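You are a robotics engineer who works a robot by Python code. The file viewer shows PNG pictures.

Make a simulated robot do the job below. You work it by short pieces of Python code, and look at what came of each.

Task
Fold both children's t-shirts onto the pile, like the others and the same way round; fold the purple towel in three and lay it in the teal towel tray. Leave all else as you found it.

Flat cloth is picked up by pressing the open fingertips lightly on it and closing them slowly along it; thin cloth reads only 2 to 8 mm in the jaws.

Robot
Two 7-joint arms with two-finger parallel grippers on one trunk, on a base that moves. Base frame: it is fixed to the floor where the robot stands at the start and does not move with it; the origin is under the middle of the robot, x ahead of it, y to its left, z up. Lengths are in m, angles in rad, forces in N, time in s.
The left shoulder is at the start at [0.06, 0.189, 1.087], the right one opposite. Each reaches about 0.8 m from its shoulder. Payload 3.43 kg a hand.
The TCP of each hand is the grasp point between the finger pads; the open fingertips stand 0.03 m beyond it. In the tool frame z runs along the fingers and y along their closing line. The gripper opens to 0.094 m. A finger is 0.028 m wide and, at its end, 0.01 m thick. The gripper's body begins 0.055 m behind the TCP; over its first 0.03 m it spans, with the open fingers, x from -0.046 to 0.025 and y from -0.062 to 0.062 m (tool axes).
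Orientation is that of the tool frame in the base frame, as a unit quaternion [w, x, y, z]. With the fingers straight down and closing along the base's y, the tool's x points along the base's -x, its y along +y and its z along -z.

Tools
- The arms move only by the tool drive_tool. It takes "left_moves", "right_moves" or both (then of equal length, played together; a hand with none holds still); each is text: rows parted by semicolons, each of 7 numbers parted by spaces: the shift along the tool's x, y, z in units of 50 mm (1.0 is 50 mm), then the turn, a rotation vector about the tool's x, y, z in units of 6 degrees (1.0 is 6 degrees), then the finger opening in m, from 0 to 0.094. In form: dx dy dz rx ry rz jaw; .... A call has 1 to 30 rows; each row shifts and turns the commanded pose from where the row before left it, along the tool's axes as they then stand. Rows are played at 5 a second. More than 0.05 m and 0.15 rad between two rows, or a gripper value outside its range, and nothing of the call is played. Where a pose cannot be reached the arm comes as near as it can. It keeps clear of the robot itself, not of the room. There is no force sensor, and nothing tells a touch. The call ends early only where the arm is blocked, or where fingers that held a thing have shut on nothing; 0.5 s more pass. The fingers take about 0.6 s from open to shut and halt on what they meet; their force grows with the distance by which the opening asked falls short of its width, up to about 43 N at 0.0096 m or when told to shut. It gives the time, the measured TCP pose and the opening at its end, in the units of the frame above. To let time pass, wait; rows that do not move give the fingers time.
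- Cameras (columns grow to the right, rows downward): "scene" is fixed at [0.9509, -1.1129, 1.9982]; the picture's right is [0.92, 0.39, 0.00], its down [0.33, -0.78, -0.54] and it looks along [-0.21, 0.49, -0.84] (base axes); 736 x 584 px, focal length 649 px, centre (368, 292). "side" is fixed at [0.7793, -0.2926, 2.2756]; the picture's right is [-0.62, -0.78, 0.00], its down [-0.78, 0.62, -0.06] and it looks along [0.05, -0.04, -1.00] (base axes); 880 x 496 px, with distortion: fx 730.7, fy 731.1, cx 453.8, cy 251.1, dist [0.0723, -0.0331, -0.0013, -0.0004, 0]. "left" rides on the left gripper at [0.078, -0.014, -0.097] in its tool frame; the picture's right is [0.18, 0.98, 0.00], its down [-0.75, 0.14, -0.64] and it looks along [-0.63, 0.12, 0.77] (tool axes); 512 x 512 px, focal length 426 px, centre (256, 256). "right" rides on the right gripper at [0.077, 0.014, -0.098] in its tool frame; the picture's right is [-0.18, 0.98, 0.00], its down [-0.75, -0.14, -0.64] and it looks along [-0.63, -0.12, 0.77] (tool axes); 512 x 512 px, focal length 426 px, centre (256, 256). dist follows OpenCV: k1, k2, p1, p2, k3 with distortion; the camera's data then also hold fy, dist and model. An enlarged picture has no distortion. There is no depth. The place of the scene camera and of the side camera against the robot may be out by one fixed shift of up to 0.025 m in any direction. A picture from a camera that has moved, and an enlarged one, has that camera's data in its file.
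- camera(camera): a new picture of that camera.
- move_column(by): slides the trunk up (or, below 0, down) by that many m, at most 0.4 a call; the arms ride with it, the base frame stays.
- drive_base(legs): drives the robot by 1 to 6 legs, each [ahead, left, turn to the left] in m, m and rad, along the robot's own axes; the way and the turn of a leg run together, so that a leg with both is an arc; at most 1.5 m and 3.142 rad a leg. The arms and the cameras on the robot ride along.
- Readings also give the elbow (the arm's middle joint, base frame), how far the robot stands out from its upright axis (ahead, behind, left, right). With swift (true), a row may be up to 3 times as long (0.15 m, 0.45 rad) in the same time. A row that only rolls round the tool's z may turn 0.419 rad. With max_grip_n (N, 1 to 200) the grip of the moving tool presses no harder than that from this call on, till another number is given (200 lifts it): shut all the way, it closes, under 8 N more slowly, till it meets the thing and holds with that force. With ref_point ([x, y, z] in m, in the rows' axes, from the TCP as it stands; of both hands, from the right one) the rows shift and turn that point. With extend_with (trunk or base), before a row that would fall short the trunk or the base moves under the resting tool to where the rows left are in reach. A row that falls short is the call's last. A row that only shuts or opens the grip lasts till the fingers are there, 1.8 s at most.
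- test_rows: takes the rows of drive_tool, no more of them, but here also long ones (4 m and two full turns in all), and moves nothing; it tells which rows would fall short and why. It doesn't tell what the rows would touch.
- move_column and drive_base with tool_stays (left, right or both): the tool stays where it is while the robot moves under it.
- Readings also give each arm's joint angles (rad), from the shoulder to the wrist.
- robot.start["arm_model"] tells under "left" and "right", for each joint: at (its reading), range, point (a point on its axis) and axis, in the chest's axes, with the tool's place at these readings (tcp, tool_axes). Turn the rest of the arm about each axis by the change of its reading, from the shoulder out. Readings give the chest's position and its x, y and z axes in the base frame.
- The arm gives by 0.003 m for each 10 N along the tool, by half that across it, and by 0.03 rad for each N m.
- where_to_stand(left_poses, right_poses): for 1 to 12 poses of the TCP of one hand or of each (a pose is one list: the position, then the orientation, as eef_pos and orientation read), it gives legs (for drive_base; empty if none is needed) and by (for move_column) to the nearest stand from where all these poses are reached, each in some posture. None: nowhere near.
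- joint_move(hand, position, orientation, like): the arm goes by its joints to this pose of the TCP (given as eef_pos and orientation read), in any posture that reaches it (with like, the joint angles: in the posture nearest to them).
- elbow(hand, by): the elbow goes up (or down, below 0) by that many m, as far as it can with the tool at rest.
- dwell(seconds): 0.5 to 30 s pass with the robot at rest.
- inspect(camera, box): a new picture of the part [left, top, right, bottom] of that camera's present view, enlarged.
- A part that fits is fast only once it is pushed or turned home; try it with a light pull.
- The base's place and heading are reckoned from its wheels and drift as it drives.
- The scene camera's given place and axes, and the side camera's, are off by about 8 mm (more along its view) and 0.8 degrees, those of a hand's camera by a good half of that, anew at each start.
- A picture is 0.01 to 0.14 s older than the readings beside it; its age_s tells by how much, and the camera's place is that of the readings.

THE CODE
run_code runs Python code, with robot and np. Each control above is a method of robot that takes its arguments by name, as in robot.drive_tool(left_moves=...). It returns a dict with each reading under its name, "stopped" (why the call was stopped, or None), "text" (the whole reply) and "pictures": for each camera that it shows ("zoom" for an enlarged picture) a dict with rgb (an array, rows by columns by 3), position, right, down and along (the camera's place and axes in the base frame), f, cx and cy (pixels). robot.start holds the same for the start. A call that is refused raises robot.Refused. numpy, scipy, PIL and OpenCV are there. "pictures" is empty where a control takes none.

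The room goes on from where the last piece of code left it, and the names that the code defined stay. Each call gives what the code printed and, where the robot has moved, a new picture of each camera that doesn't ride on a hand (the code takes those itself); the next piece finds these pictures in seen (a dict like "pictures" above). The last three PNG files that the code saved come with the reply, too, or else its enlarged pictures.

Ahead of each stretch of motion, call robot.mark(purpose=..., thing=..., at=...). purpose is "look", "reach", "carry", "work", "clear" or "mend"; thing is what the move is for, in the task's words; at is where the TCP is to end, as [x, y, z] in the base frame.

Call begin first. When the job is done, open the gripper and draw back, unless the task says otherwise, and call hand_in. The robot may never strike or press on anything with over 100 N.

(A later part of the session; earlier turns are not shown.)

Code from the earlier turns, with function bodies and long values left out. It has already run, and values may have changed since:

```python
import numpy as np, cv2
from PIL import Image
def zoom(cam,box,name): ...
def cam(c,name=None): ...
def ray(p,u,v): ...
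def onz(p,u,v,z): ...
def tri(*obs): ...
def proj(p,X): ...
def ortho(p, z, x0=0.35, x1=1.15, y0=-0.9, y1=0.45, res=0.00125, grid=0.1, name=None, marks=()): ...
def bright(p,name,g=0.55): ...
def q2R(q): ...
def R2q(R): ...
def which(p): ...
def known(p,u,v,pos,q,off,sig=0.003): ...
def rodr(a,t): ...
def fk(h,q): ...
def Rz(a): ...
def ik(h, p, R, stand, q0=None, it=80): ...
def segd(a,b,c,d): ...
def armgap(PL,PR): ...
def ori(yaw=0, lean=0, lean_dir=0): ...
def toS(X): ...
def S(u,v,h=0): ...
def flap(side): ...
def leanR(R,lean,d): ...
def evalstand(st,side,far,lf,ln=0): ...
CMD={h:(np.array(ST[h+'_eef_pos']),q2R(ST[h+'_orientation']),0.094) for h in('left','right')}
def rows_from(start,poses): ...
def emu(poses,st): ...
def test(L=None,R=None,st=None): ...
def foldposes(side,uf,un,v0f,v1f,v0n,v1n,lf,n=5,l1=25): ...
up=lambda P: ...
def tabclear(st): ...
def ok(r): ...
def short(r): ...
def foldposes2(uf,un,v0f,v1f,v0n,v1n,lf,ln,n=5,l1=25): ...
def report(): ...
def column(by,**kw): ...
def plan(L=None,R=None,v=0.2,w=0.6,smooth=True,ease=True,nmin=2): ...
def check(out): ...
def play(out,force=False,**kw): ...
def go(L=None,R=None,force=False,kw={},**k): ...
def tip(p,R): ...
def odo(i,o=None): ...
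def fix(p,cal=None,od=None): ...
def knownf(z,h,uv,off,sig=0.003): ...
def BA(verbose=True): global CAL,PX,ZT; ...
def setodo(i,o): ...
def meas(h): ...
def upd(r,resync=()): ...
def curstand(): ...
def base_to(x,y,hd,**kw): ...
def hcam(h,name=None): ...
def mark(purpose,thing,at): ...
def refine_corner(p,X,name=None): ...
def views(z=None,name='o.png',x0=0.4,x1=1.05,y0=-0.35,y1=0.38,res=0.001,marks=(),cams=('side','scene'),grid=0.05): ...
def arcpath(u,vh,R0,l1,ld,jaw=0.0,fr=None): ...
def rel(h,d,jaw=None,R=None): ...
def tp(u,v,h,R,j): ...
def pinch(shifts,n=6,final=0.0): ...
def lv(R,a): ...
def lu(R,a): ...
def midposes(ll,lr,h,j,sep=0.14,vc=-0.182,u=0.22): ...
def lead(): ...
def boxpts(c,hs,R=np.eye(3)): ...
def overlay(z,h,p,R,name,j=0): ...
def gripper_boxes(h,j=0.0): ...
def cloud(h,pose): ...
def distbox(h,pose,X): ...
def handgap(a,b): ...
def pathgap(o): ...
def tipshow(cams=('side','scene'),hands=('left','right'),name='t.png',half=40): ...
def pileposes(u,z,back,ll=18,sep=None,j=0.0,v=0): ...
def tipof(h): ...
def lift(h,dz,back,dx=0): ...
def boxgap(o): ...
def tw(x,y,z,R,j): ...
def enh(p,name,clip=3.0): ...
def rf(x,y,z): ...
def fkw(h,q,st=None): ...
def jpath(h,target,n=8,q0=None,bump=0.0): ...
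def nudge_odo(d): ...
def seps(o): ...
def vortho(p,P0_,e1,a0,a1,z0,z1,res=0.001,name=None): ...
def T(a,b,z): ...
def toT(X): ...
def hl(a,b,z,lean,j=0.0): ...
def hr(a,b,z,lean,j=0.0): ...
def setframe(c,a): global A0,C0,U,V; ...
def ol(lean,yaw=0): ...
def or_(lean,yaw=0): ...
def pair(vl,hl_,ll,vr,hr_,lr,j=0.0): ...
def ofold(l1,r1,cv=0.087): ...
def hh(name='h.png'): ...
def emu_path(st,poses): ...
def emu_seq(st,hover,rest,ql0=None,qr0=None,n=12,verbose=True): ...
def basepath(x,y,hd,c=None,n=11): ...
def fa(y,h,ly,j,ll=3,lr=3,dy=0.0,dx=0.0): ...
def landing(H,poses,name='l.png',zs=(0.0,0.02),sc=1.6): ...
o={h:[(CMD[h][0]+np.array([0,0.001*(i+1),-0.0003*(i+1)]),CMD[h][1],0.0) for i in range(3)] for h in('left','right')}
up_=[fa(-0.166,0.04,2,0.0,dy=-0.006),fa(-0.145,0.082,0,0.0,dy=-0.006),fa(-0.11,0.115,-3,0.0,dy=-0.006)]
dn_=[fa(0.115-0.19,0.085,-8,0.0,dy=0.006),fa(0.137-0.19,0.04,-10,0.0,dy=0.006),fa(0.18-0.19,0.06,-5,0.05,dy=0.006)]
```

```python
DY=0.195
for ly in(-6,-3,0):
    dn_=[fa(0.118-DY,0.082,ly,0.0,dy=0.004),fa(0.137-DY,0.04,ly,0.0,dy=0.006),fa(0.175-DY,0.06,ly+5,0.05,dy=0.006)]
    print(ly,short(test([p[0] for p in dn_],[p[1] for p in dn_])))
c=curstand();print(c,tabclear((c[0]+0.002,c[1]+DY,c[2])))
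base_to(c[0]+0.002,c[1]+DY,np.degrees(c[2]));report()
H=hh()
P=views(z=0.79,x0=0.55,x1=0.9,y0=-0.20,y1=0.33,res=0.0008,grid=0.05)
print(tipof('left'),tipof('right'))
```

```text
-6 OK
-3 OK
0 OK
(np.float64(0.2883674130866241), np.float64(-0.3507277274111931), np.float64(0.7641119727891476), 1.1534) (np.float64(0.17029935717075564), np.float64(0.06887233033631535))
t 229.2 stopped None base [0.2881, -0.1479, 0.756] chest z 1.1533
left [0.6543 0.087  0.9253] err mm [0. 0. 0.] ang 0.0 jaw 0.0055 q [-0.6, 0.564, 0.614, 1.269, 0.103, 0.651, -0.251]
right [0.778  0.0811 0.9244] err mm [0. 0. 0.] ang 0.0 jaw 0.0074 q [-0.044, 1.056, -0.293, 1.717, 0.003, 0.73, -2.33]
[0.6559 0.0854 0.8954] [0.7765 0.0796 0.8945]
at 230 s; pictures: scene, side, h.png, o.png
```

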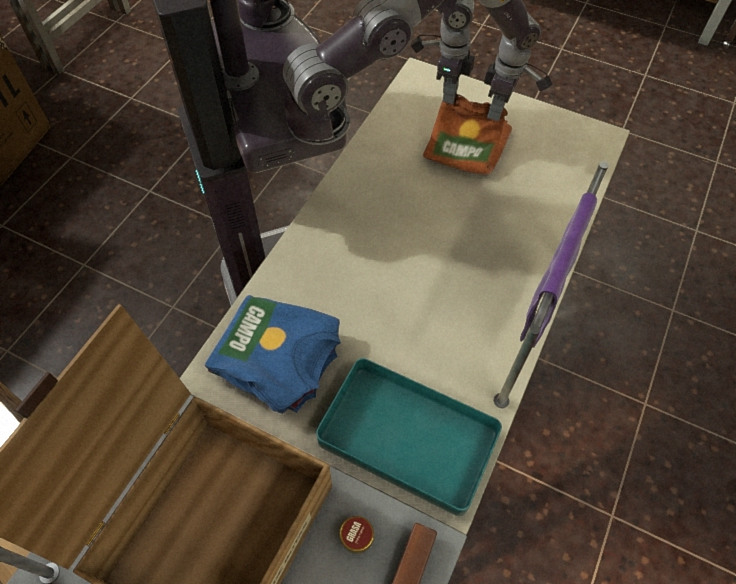

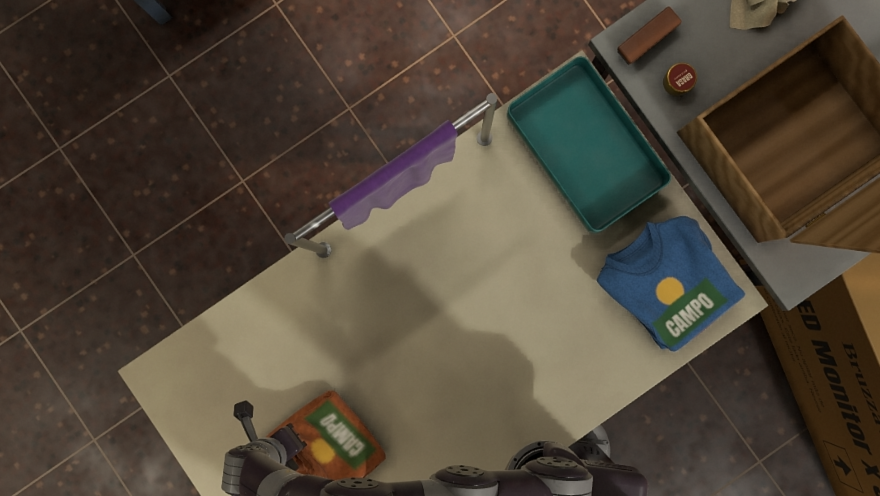

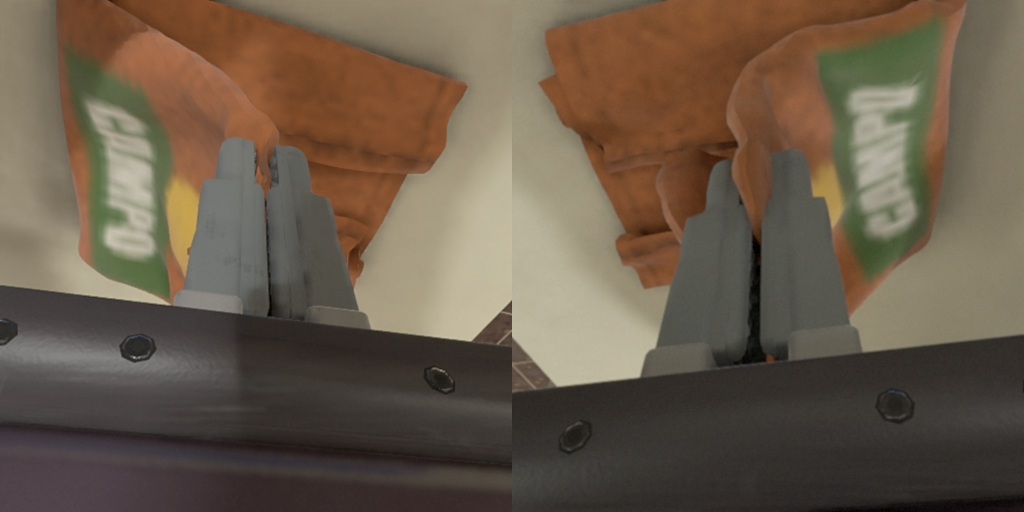

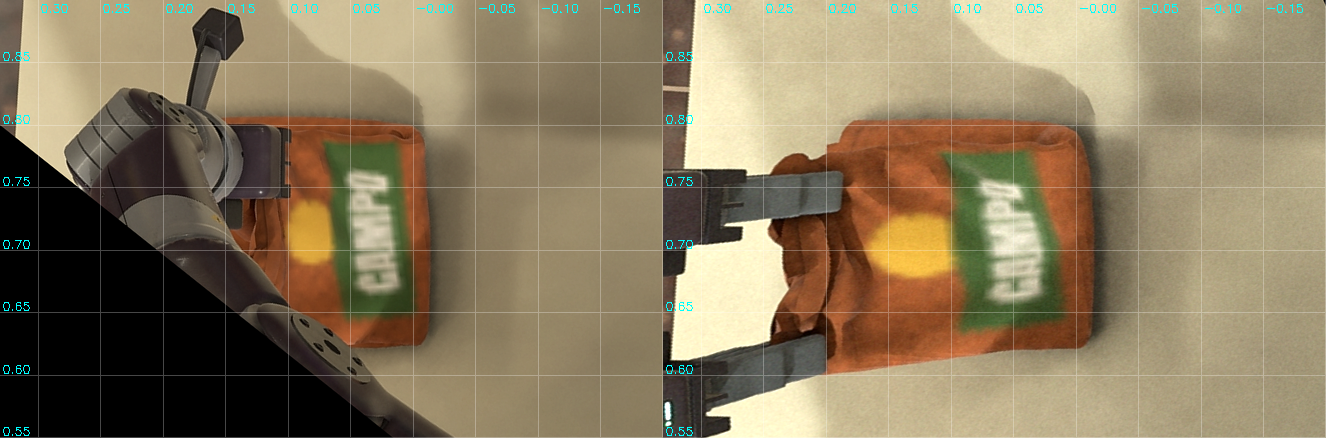

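```python
Fl,Fr=fix(H['left']),fix(H['right'])
print(onz(Fl,466,86,ZT+0.012),onz(Fl,432,168,ZT+0.012),onz(Fl,385,215,ZT+0.003))
print(onz(Fr,546-512,32,ZT+0.015),onz(Fr,540-512,82,ZT+0.003),onz(Fr,616-512,240,ZT+0.012),onz(Fr,642-512,287,ZT+0.01))
XL,XR=0.656,0.777
dn_=[fa(0.116,0.082,-5,0.0,dy=0.0),fa(0.134,0.042,-6,0.0,dy=0.0)]
if go([p[0] for p in dn_],[p[1] for p in dn_],v=0.09):
    report();H=hh()
    P=views(z=0.79,x0=0.55,x1=0.9,y0=-0.20,y1=0.33,res=0.0008,grid=0.05)
```

```text
[0.6386 0.1879 0.7927] [0.6869 0.1926 0.7927] [0.7317 0.1828 0.7837]
[0.8181 0.1721 0.7957] [0.7947 0.1931 0.7837] [0.6916 0.1954 0.7927] [0.6426 0.1972 0.7907]
t 232.4 stopped None base [0.2881, -0.1479, 0.756] chest z 1.1533
left [0.6543 0.1372 0.8522] err mm [-0.1  0.1 -0.3] ang 0.2 jaw 0.0055 q [-0.471, 0.782, 0.621, 1.126, 0.206, 0.597, -0.463]
right [0.7792 0.1377 0.8526] err mm [0.7 0.5 0.1] ang 0.4 jaw 0.0074 q [-0.133, 1.351, -0.286, 1.339, -0.035, 0.848, -2.22]
at 233 s; pictures: scene, side, h.png, o.png
```

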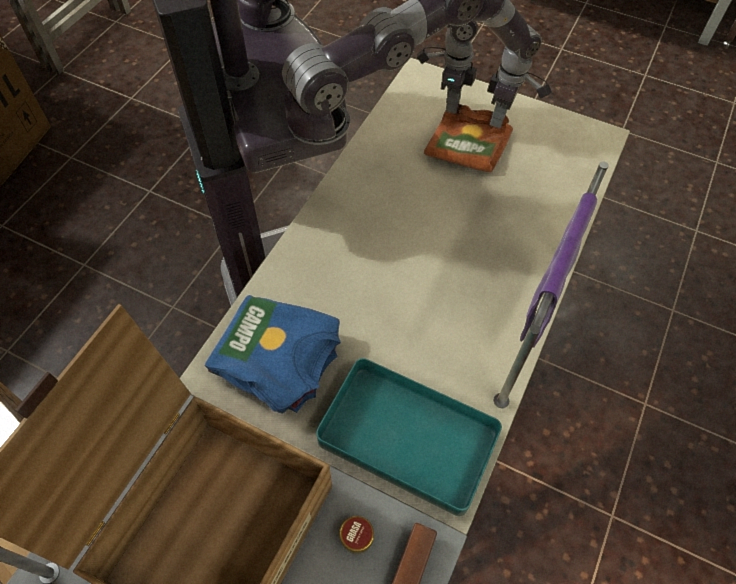

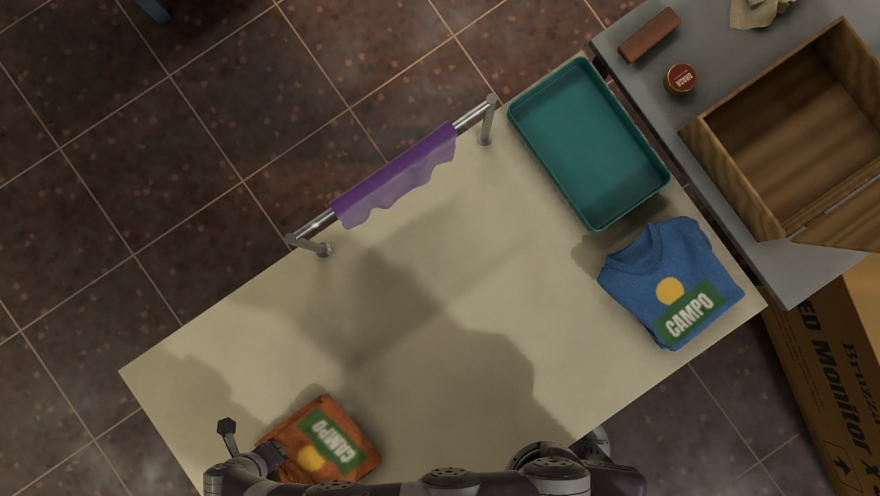

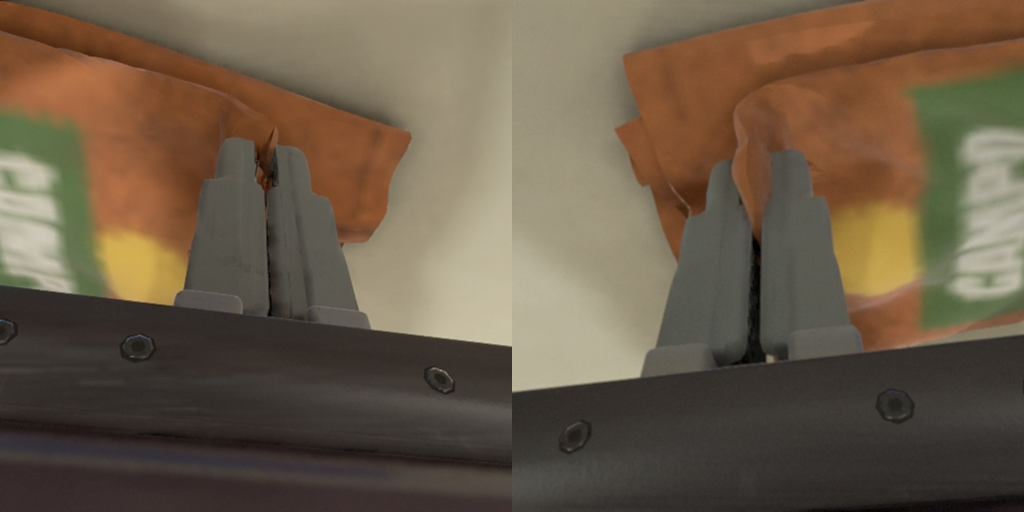

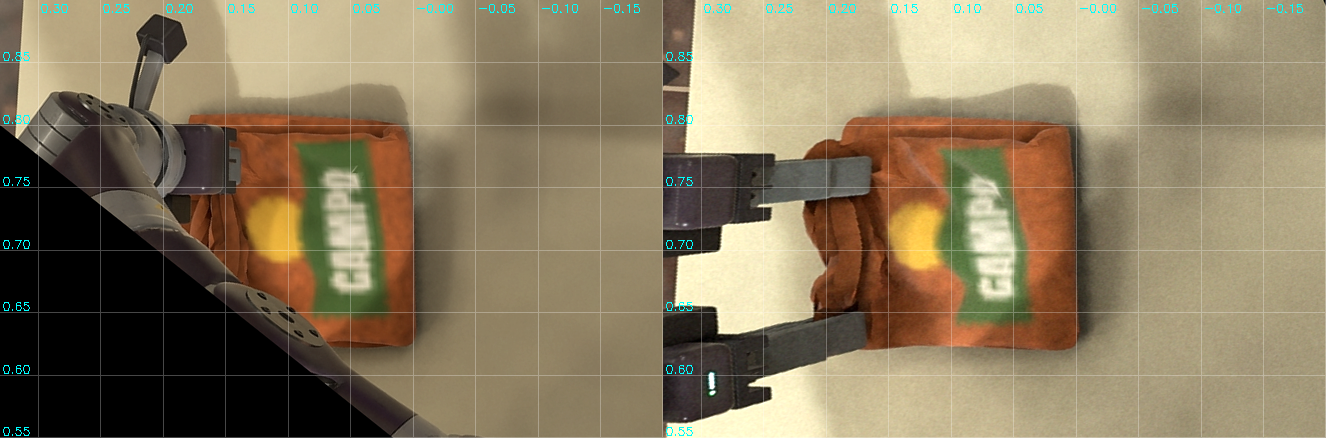

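```python
z1=zoom('scene',[410,85,530,180],'z1.png');bright(z1,'z1.png',0.7)
z2=zoom('side',[240,380,400,496],'z2.png');bright(z2,'z2.png',0.7)
```

```text
at 233 s; pictures: z1.png, z2.png
```

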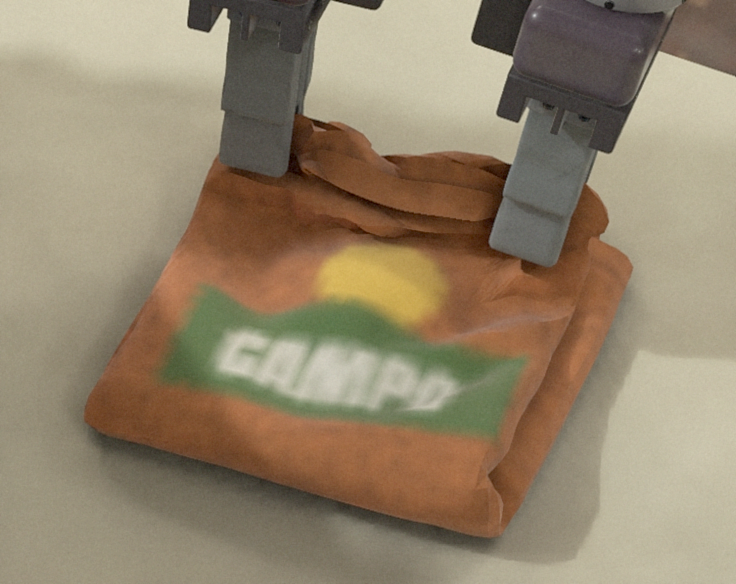

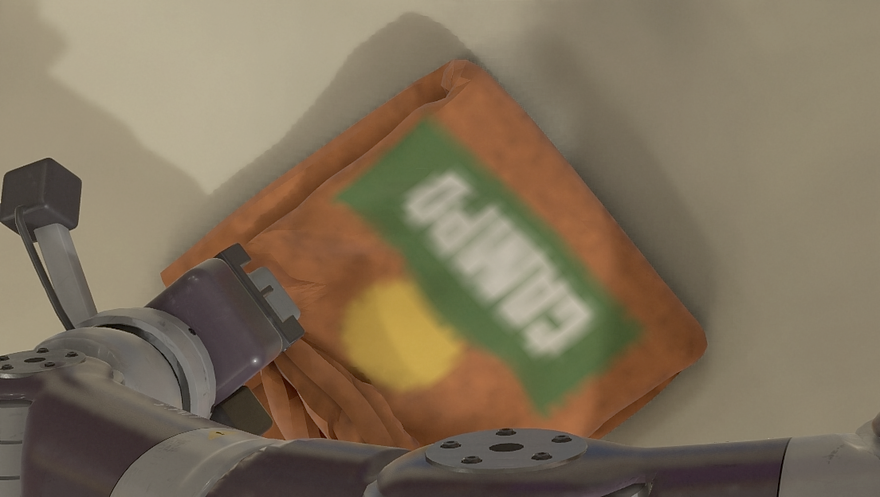

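```python
rl=[fa(0.156,0.040,-3,0.045),fa(0.185,0.046,2,0.06),fa(0.195,0.095,5,0.07)]
print(short(test([p[0] for p in rl],[p[1] for p in rl])))
mark('clear','orange t-shirt',rl[-1][1][0])
if go([p[0] for p in rl],[p[1] for p in rl],v=[0.04,0.06,0.12]):
    report();H=hh()
    P=views(z=0.80,x0=0.55,x1=0.9,y0=-0.10,y1=0.33,res=0.0007,grid=0.05)
```

```text
OK
t 235.8 stopped None base [0.2881, -0.1479, 0.756] chest z 1.1533
left [0.6549 0.1931 0.9055] err mm [ 0.5  0.7 -0. ] ang 0.2 jaw 0.0703 q [-0.436, 0.675, 0.585, 1.168, -0.105, 0.635, -0.251]
right [0.7785 0.1927 0.9056] err mm [-0.   0.3  0.1] ang 0.2 jaw 0.0708 q [-0.152, 1.278, -0.309, 1.309, 0.122, 0.827, -2.306]
at 236 s; pictures: scene, side, h.png, o.png
```

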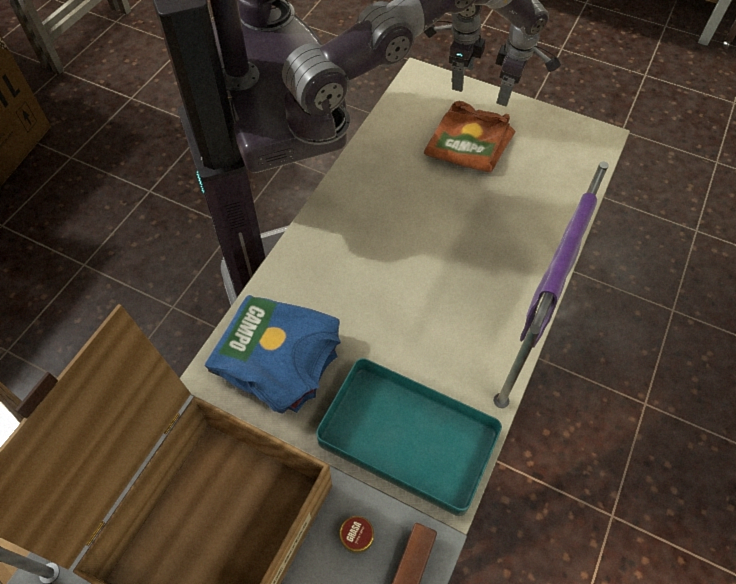

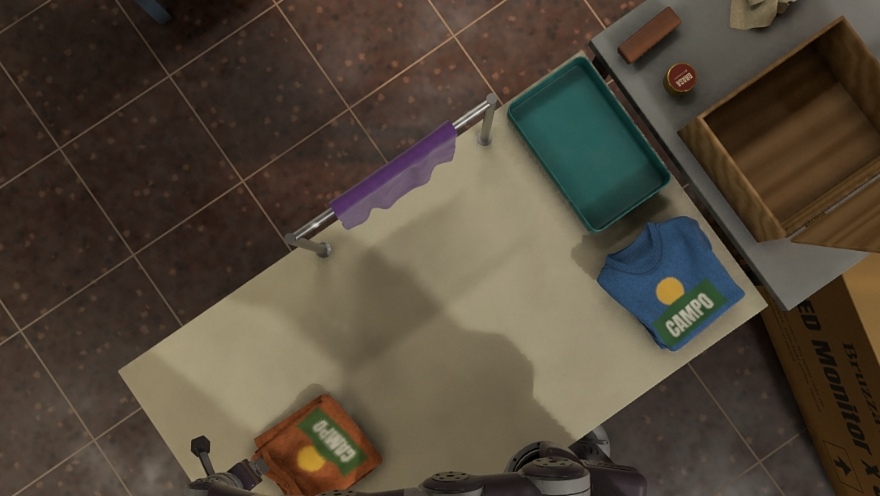

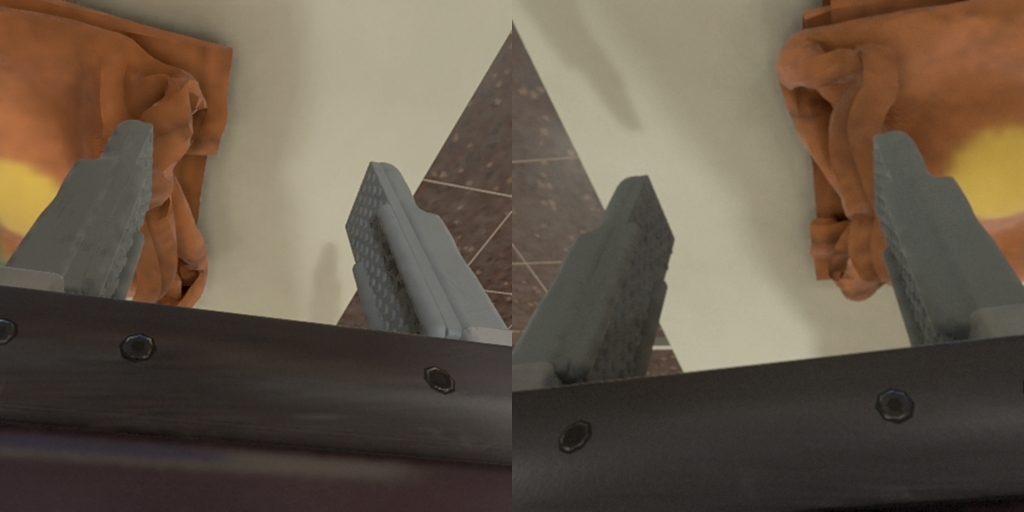

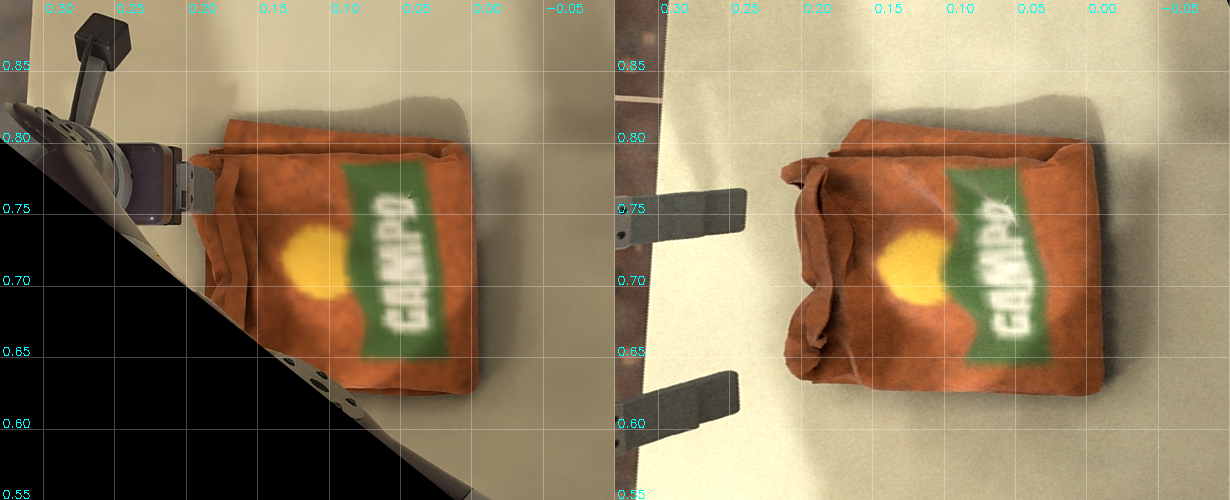

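```python
z1=zoom('scene',[420,90,525,175],'z1.png');bright(z1,'z1.png',0.7)
z2=zoom('side',[240,385,390,496],'z2.png');bright(z2,'z2.png',0.7)
a=robot.inspect(camera='left',box=[20,20,300,320])['pictures']['zoom'];b=robot.inspect(camera='right',box=[220,0,512,320])['pictures']['zoom']
ims=[cv2.resize((255*(p['rgb']/255.)**0.7).astype(np.uint8),(700,750)) for p in(a,b)]
Image.fromarray(np.hstack(ims)).save('z3.png')
```

```text
at 236 s; pictures: z1.png, z2.png, z3.png
```

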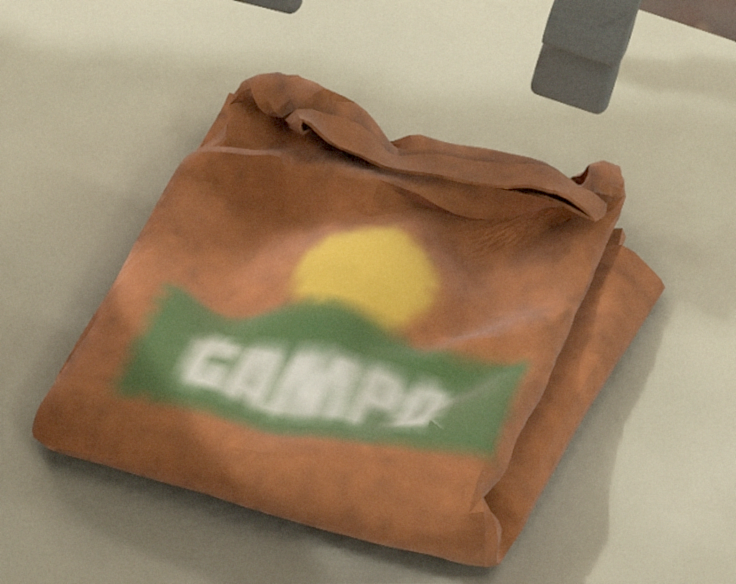

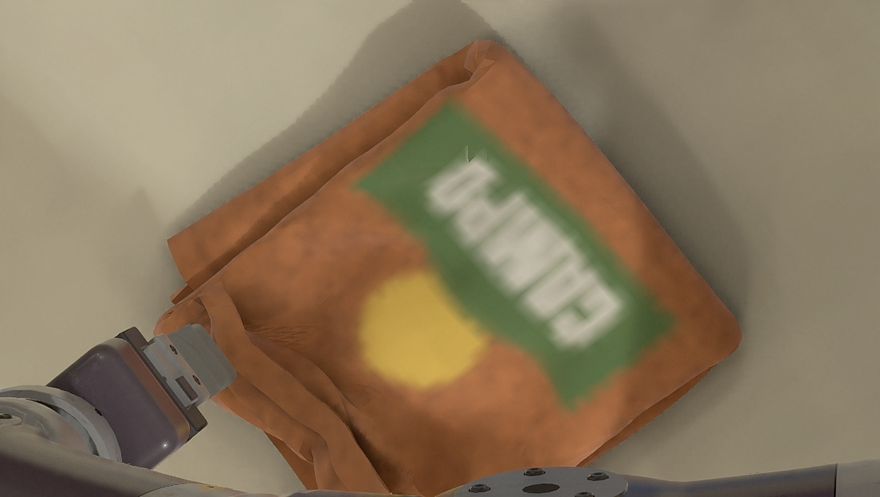

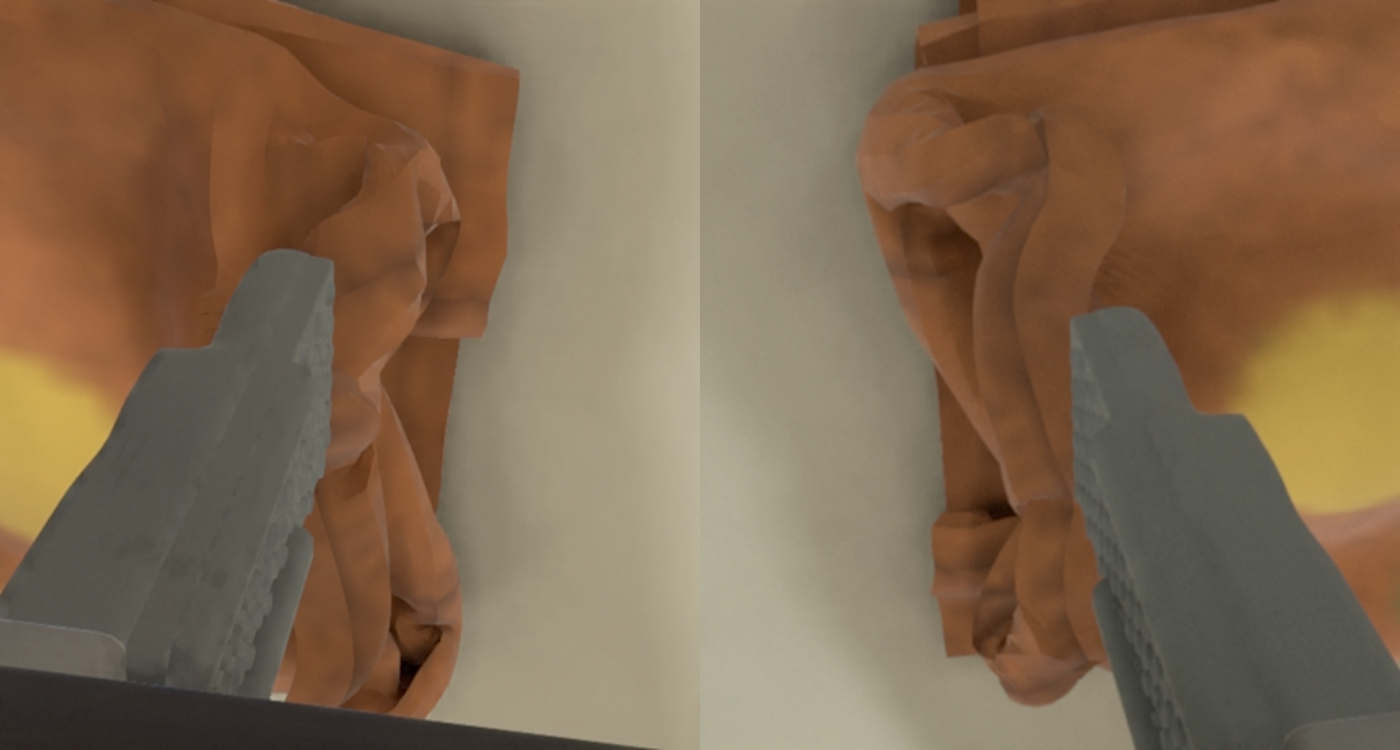

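```python
zb1=zoom('scene',[195,285,355,420],'z1.png');bright(zb1,'z1.png',0.55)
zb2=zoom('side',[580,205,770,360],'z2.png');bright(zb2,'z2.png',0.55)
P=views(z=0.835,x0=0.40,x1=0.72,y0=-0.82,y1=-0.50,res=0.0005,grid=0.025)
```

```text
at 236 s; pictures: z1.png, z2.png, o.png
```

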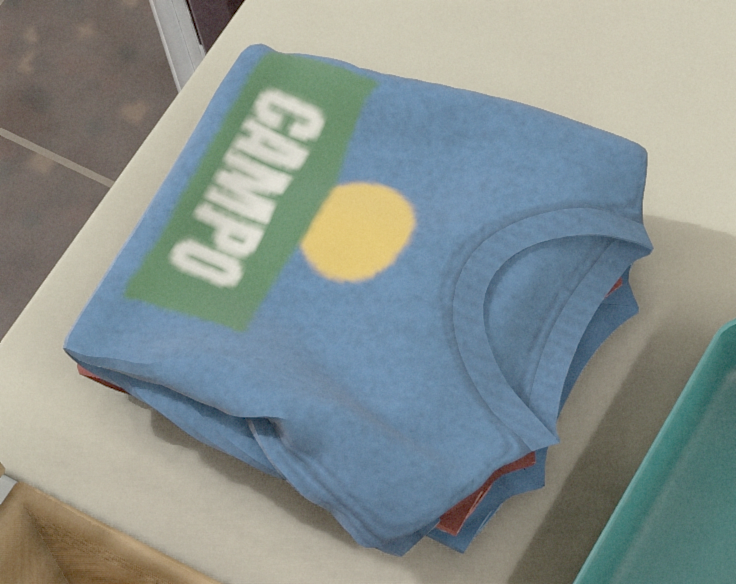

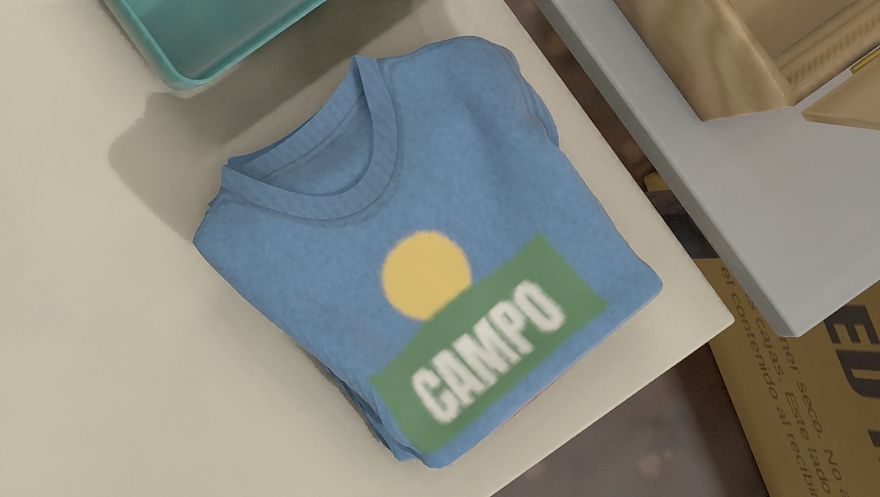

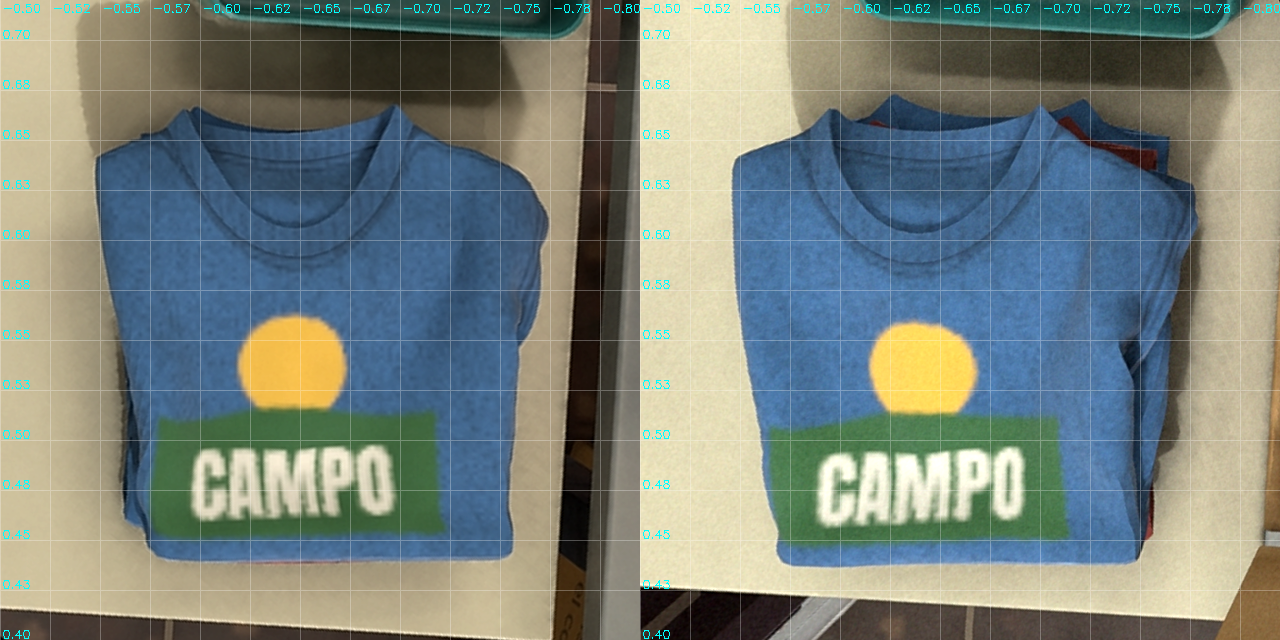

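```python
XL,XR=0.656,0.776
a,b=fa(0.178,0.005,-6,0.066,dy=-0.002)
landing(H,{'left':a,'right':b},zs=(0.0,0.03))
# reach at the pile with cameras outward
PC=-0.658
def pp(x,h,ly,j,ll=8,lr=-2,yc=None,sep=0.12,z0=0.0,yaw=0.0):
    yc=PC if yc is None else yc
    Rl=leanR(ori(-90+yaw,ll,-90),ly,0);Rr=leanR(ori(90+yaw,lr,90),ly,0);d=-np.sin(np.radians(yaw))*sep/2
    return tw(x+d,yc+sep/2,z0+h,Rl,j),tw(x-d,yc-sep/2,z0+h,Rr,j)
seq=[pp(0.46,1.035,0,0),pp(0.47,1.0,0,0),pp(0.55,0.96,0,0),pp(0.60,0.885,0,0),pp(0.66,0.9,0,0.08)]
o={'left':[p[0] for p in seq],'right':[p[1] for p in seq]}
print('box',boxgap(o),'hands',pathgap(o))
```

```text
box 0.022 hands 0.033
at 236 s; pictures: l.png
```

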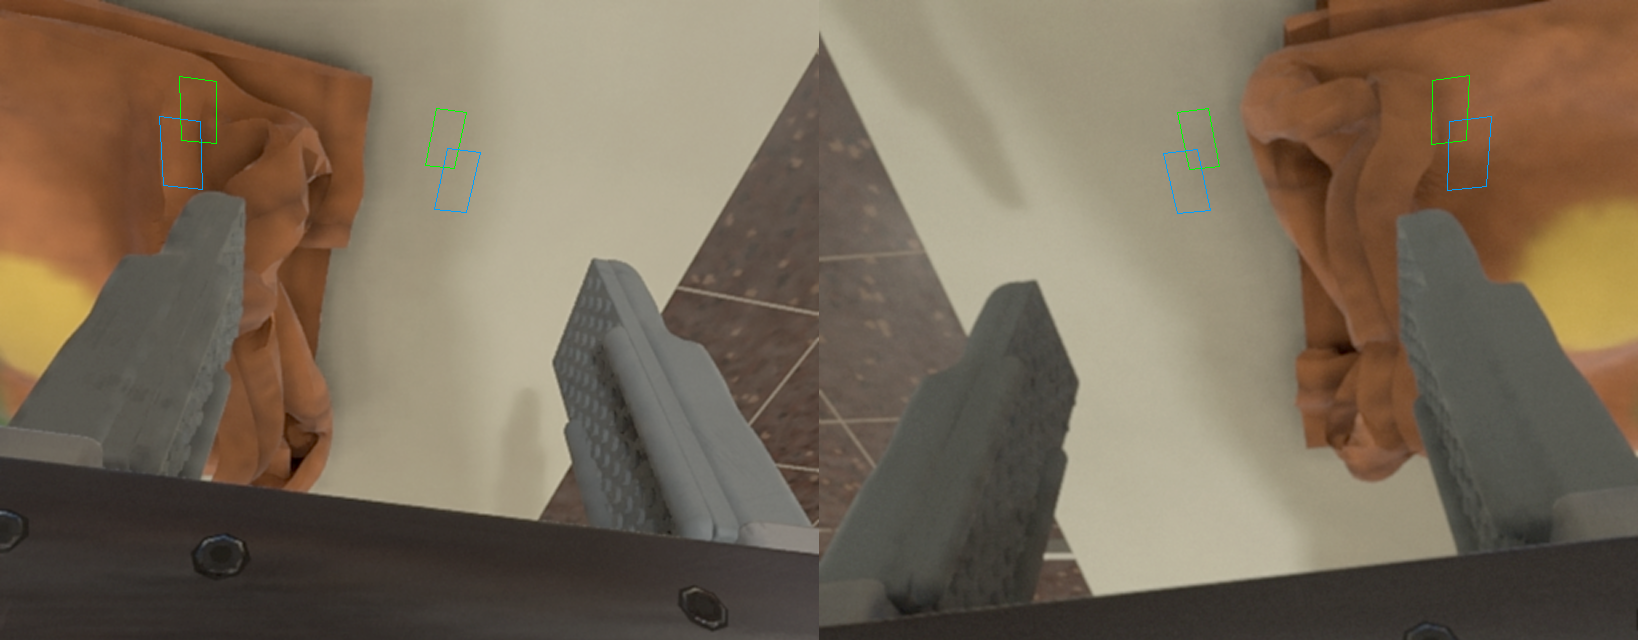

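```python
g0=fa(0.177,0.005,-6,0.064,dy=-0.003);g1=fa(0.150,0.004,-6,0.0,dy=-0.003)
lift_=[fa(0.135,0.05,-4,0.0),fa(0.09,0.115,0,0.0),fa(0.05,0.15,0,0.0,ll=8,lr=-2)]
seq0=[fa(0.177,0.05,-6,0.064),g0,g1]+lift_
print(short(test([p[0] for p in seq0],[p[1] for p in seq0])))
seq=[pp(0.47,1.035,0,0),pp(0.46,1.0,0,0),pp(0.54,0.965,-3,0),pp(0.60,0.885,-5,0),pp(0.62,0.90,0,0.05),pp(0.60,0.86,8,0.0),pp(0.645,0.87,10,0.09),pp(0.645,0.95,5,0.05)]
for bx,by,hd,cz in((0.30,-0.30,-46,1.26),(0.29,-0.28,-46,1.26),(0.27,-0.31,-40,1.26),(0.31,-0.29,-50,1.26),(0.30,-0.30,-46,1.3)):
    st=(bx,by,np.radians(hd),cz)
    L=[p[0] for p in seq0[-2:]]+emu([p[0] for p in seq],st);R=[p[1] for p in seq0[-2:]]+emu([p[1] for p in seq],st)
    r=robot.test_rows(left_moves=rows_from(CMD['left'],L),right_moves=rows_from(CMD['right'],R))
    g=np.array([tabclear(s) for s in basepath(bx,by,hd)]).min(0)
    print(bx,by,hd,cz,short(r),np.round(g,3))
```

```text
r 1, 2 joint 6 at its end (1 is at the shoulder
0.3 -0.3 -46 1.26 OK [0.089 0.062]
0.29 -0.28 -46 1.26 OK [0.11  0.072]
0.27 -0.31 -40 1.26 OK [0.083 0.072]
0.31 -0.29 -50 1.26 OK [0.102 0.043]
0.3 -0.3 -46 1.3 OK [0.089 0.062]
at 236 s; pictures: scene, side
```

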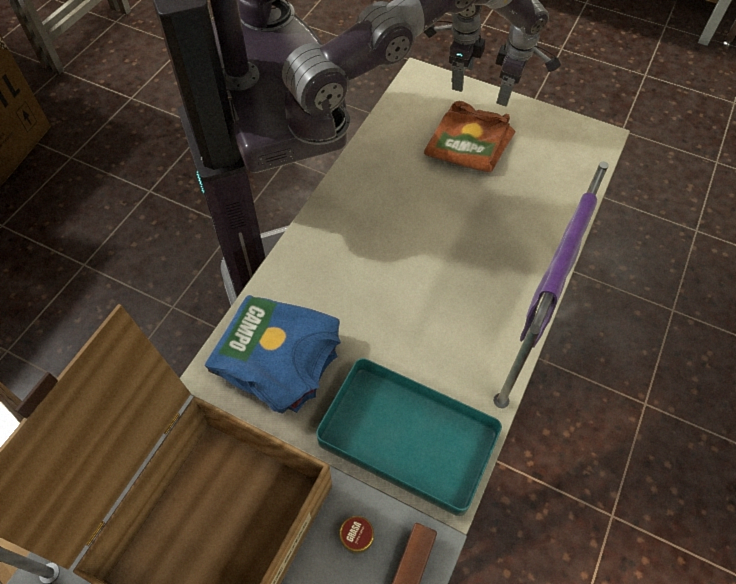

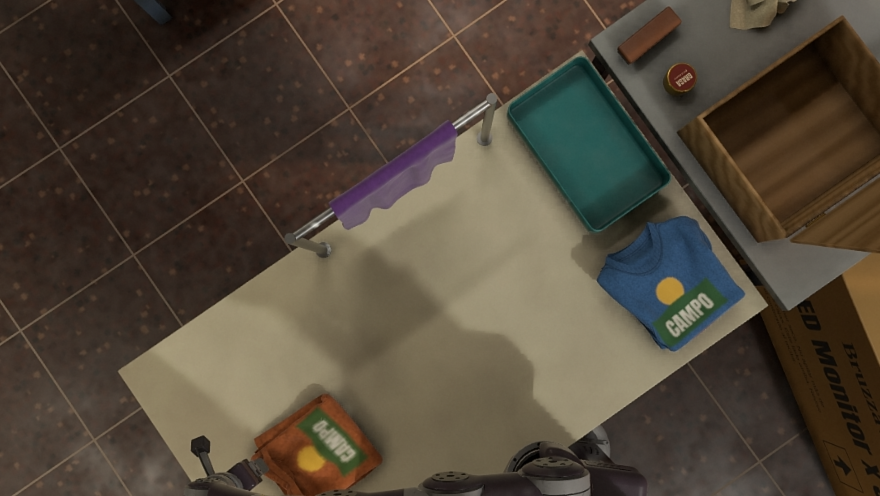

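```python
kw=dict(ll=8,lr=-2)
g0=fa(0.177,0.005,-5,0.064,dy=-0.003,**kw)
seq0=[fa(0.178,0.055,-2,0.064,dy=-0.003,ll=7,lr=-1),fa(0.177,0.022,-5,0.064,dy=-0.003,**kw),g0]
o=plan([p[0] for p in seq0],[p[1] for p in seq0],v=[0.1,0.08,0.04]);print(short(check(o)),pathgap(o))
mark('reach','orange t-shirt: collar end, all layers',g0[1][0])
if play(o):
    report();H=hh()
```

```text
OK 0.033
t 238.1 stopped None base [0.2881, -0.1479, 0.756] chest z 1.1534
left [0.6522 0.1803 0.8162] err mm [0.4 0.7 0.9] ang 0.2 jaw 0.0634 q [-0.375, 0.866, 0.649, 1.068, 0.298, 0.478, -0.646]
right [0.7755 0.1778 0.8174] err mm [0.5 1.2 1.8] ang 0.4 jaw 0.0641 q [-0.206, 1.485, -0.257, 1.117, -0.11, 0.853, -2.093]
at 239 s; pictures: scene, side, h.png
```

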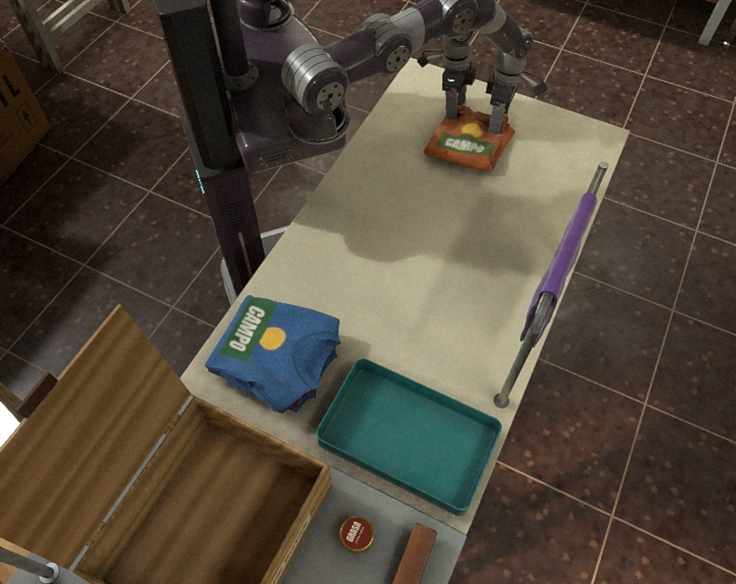

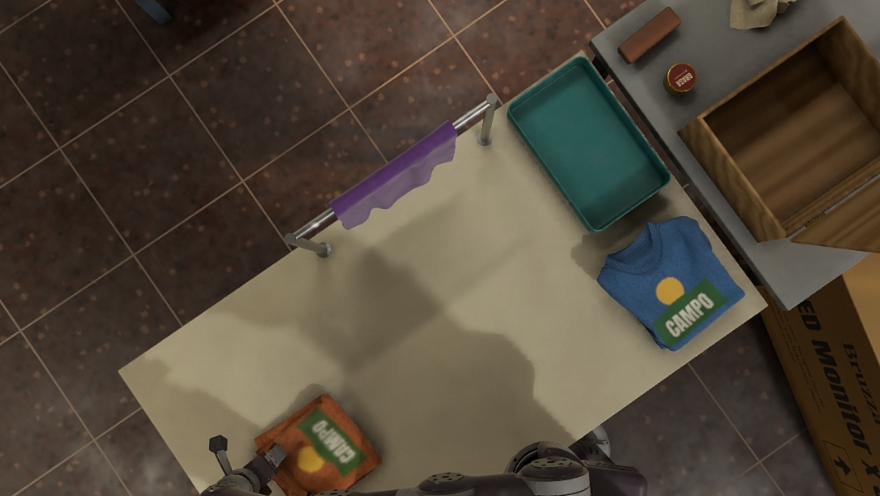

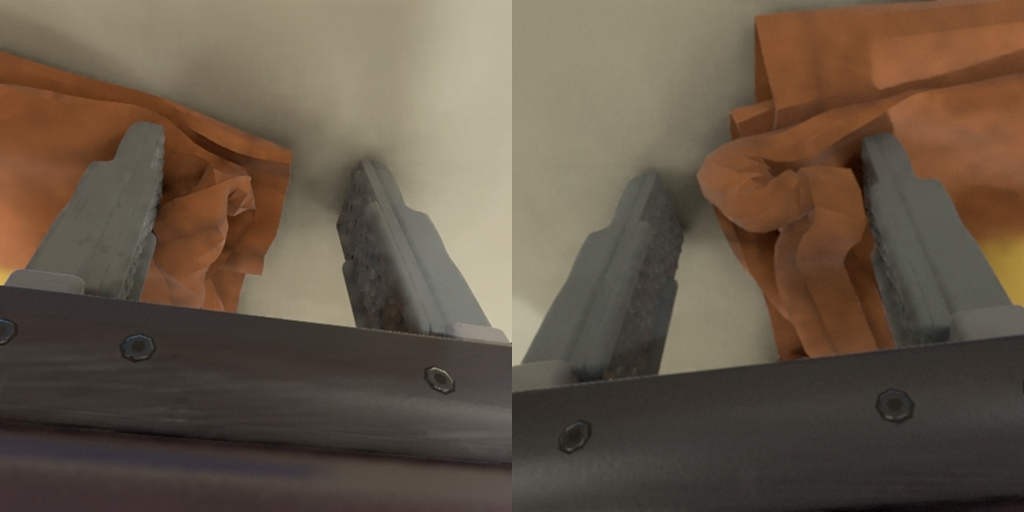

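```python
Fl,Fr=fix(H['left']),fix(H['right'])
for uv in((757,17),(770,100),(733,112),(1020,2),(880,115)):
    print(uv,onz(Fr,uv[0]-512,uv[1],ZT+0.004),onz(Fr,uv[0]-512,uv[1],ZT+0.018))
print(onz(Fl,291,151,ZT+0.01),onz(Fl,262,274,ZT+0.01))
z1=zoom('scene',[420,90,530,178],'z1.png');bright(z1,'z1.png',0.7)
z2=zoom('side',[240,385,390,496],'z2.png');bright(z2,'z2.png',0.7)
a=robot.inspect(camera='right',box=[150,0,512,260])['pictures']['zoom'];bright(a,'z3.png',0.7)
```

```text
(757, 17) [0.8267 0.1696 0.7847] [0.8288 0.1701 0.7987]
(770, 100) [0.8042 0.1703 0.7847] [0.8086 0.1707 0.7987]
(733, 112) [0.803  0.1821 0.7847] [0.8076 0.1812 0.7987]
(1020, 2) [0.8157 0.0966 0.7847] [0.819  0.1049 0.7987]
(880, 115) [0.7921 0.1368 0.7847] [0.7979 0.1408 0.7987]
[0.6358 0.187  0.7907] [0.6955 0.1897 0.7907]
at 240 s; pictures: z1.png, z2.png, z3.png
```

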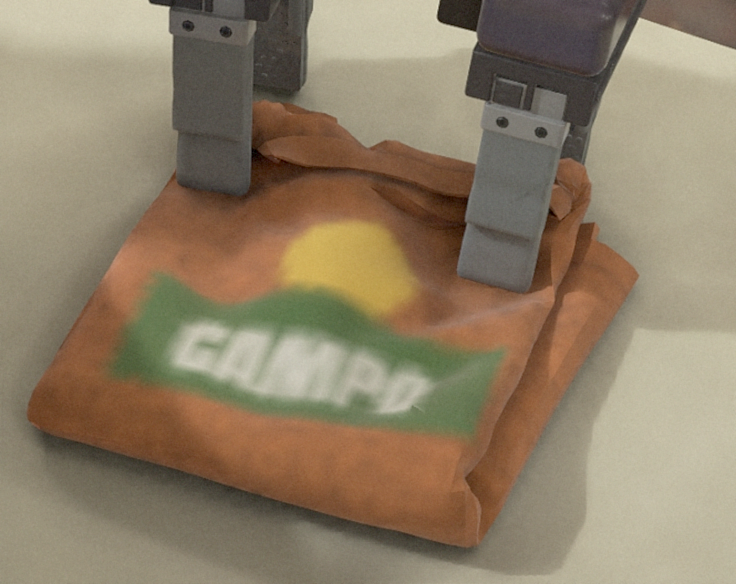

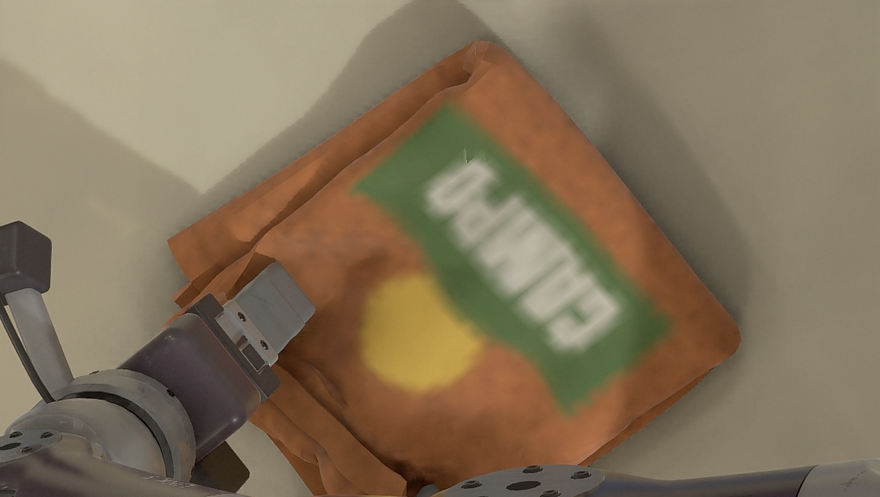

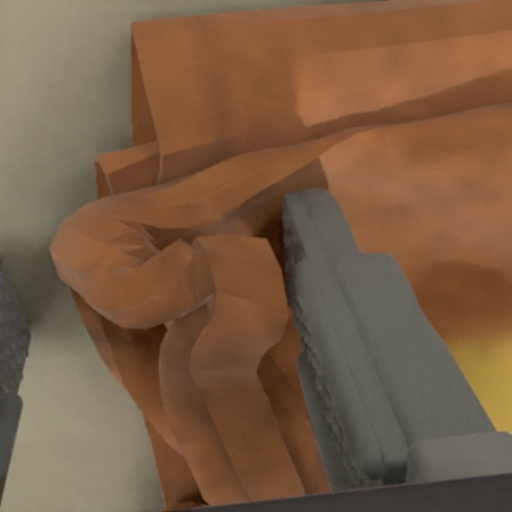

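```python
def pinch2(shifts,n=7):
    r=pinch(shifts,n=n)
    if not r:
        o={h:[(CMD[h][0]+np.array(shifts[h])/np.linalg.norm(shifts[h])*0.001*(i+1),CMD[h][1],0.0) for i in range(3)] for h in shifts}
        r=play(o)
    return r
pinch2({'left':np.array([0,-0.026,-0.002]),'right':np.array([0,-0.026,-0.0015])},n=7)
report();H=hh()
print(tipof('left'),tipof('right'))
```

```text
t 241.9 stopped None base [0.2881, -0.1478, 0.756] chest z 1.1533
left [0.6531 0.1556 0.8172] err mm [1.2 2.  3.9] ang 0.5 jaw 0.007 q [-0.428, 0.834, 0.674, 1.105, 0.312, 0.436, -0.616]
right [0.7756 0.1533 0.8197] err mm [0.6 2.7 5.6] ang 0.5 jaw 0.0079 q [-0.176, 1.391, -0.22, 1.281, -0.117, 0.733, -2.107]
[0.656  0.151  0.7837] [0.776  0.148  0.7842]
at 242 s; pictures: scene, side, h.png
```

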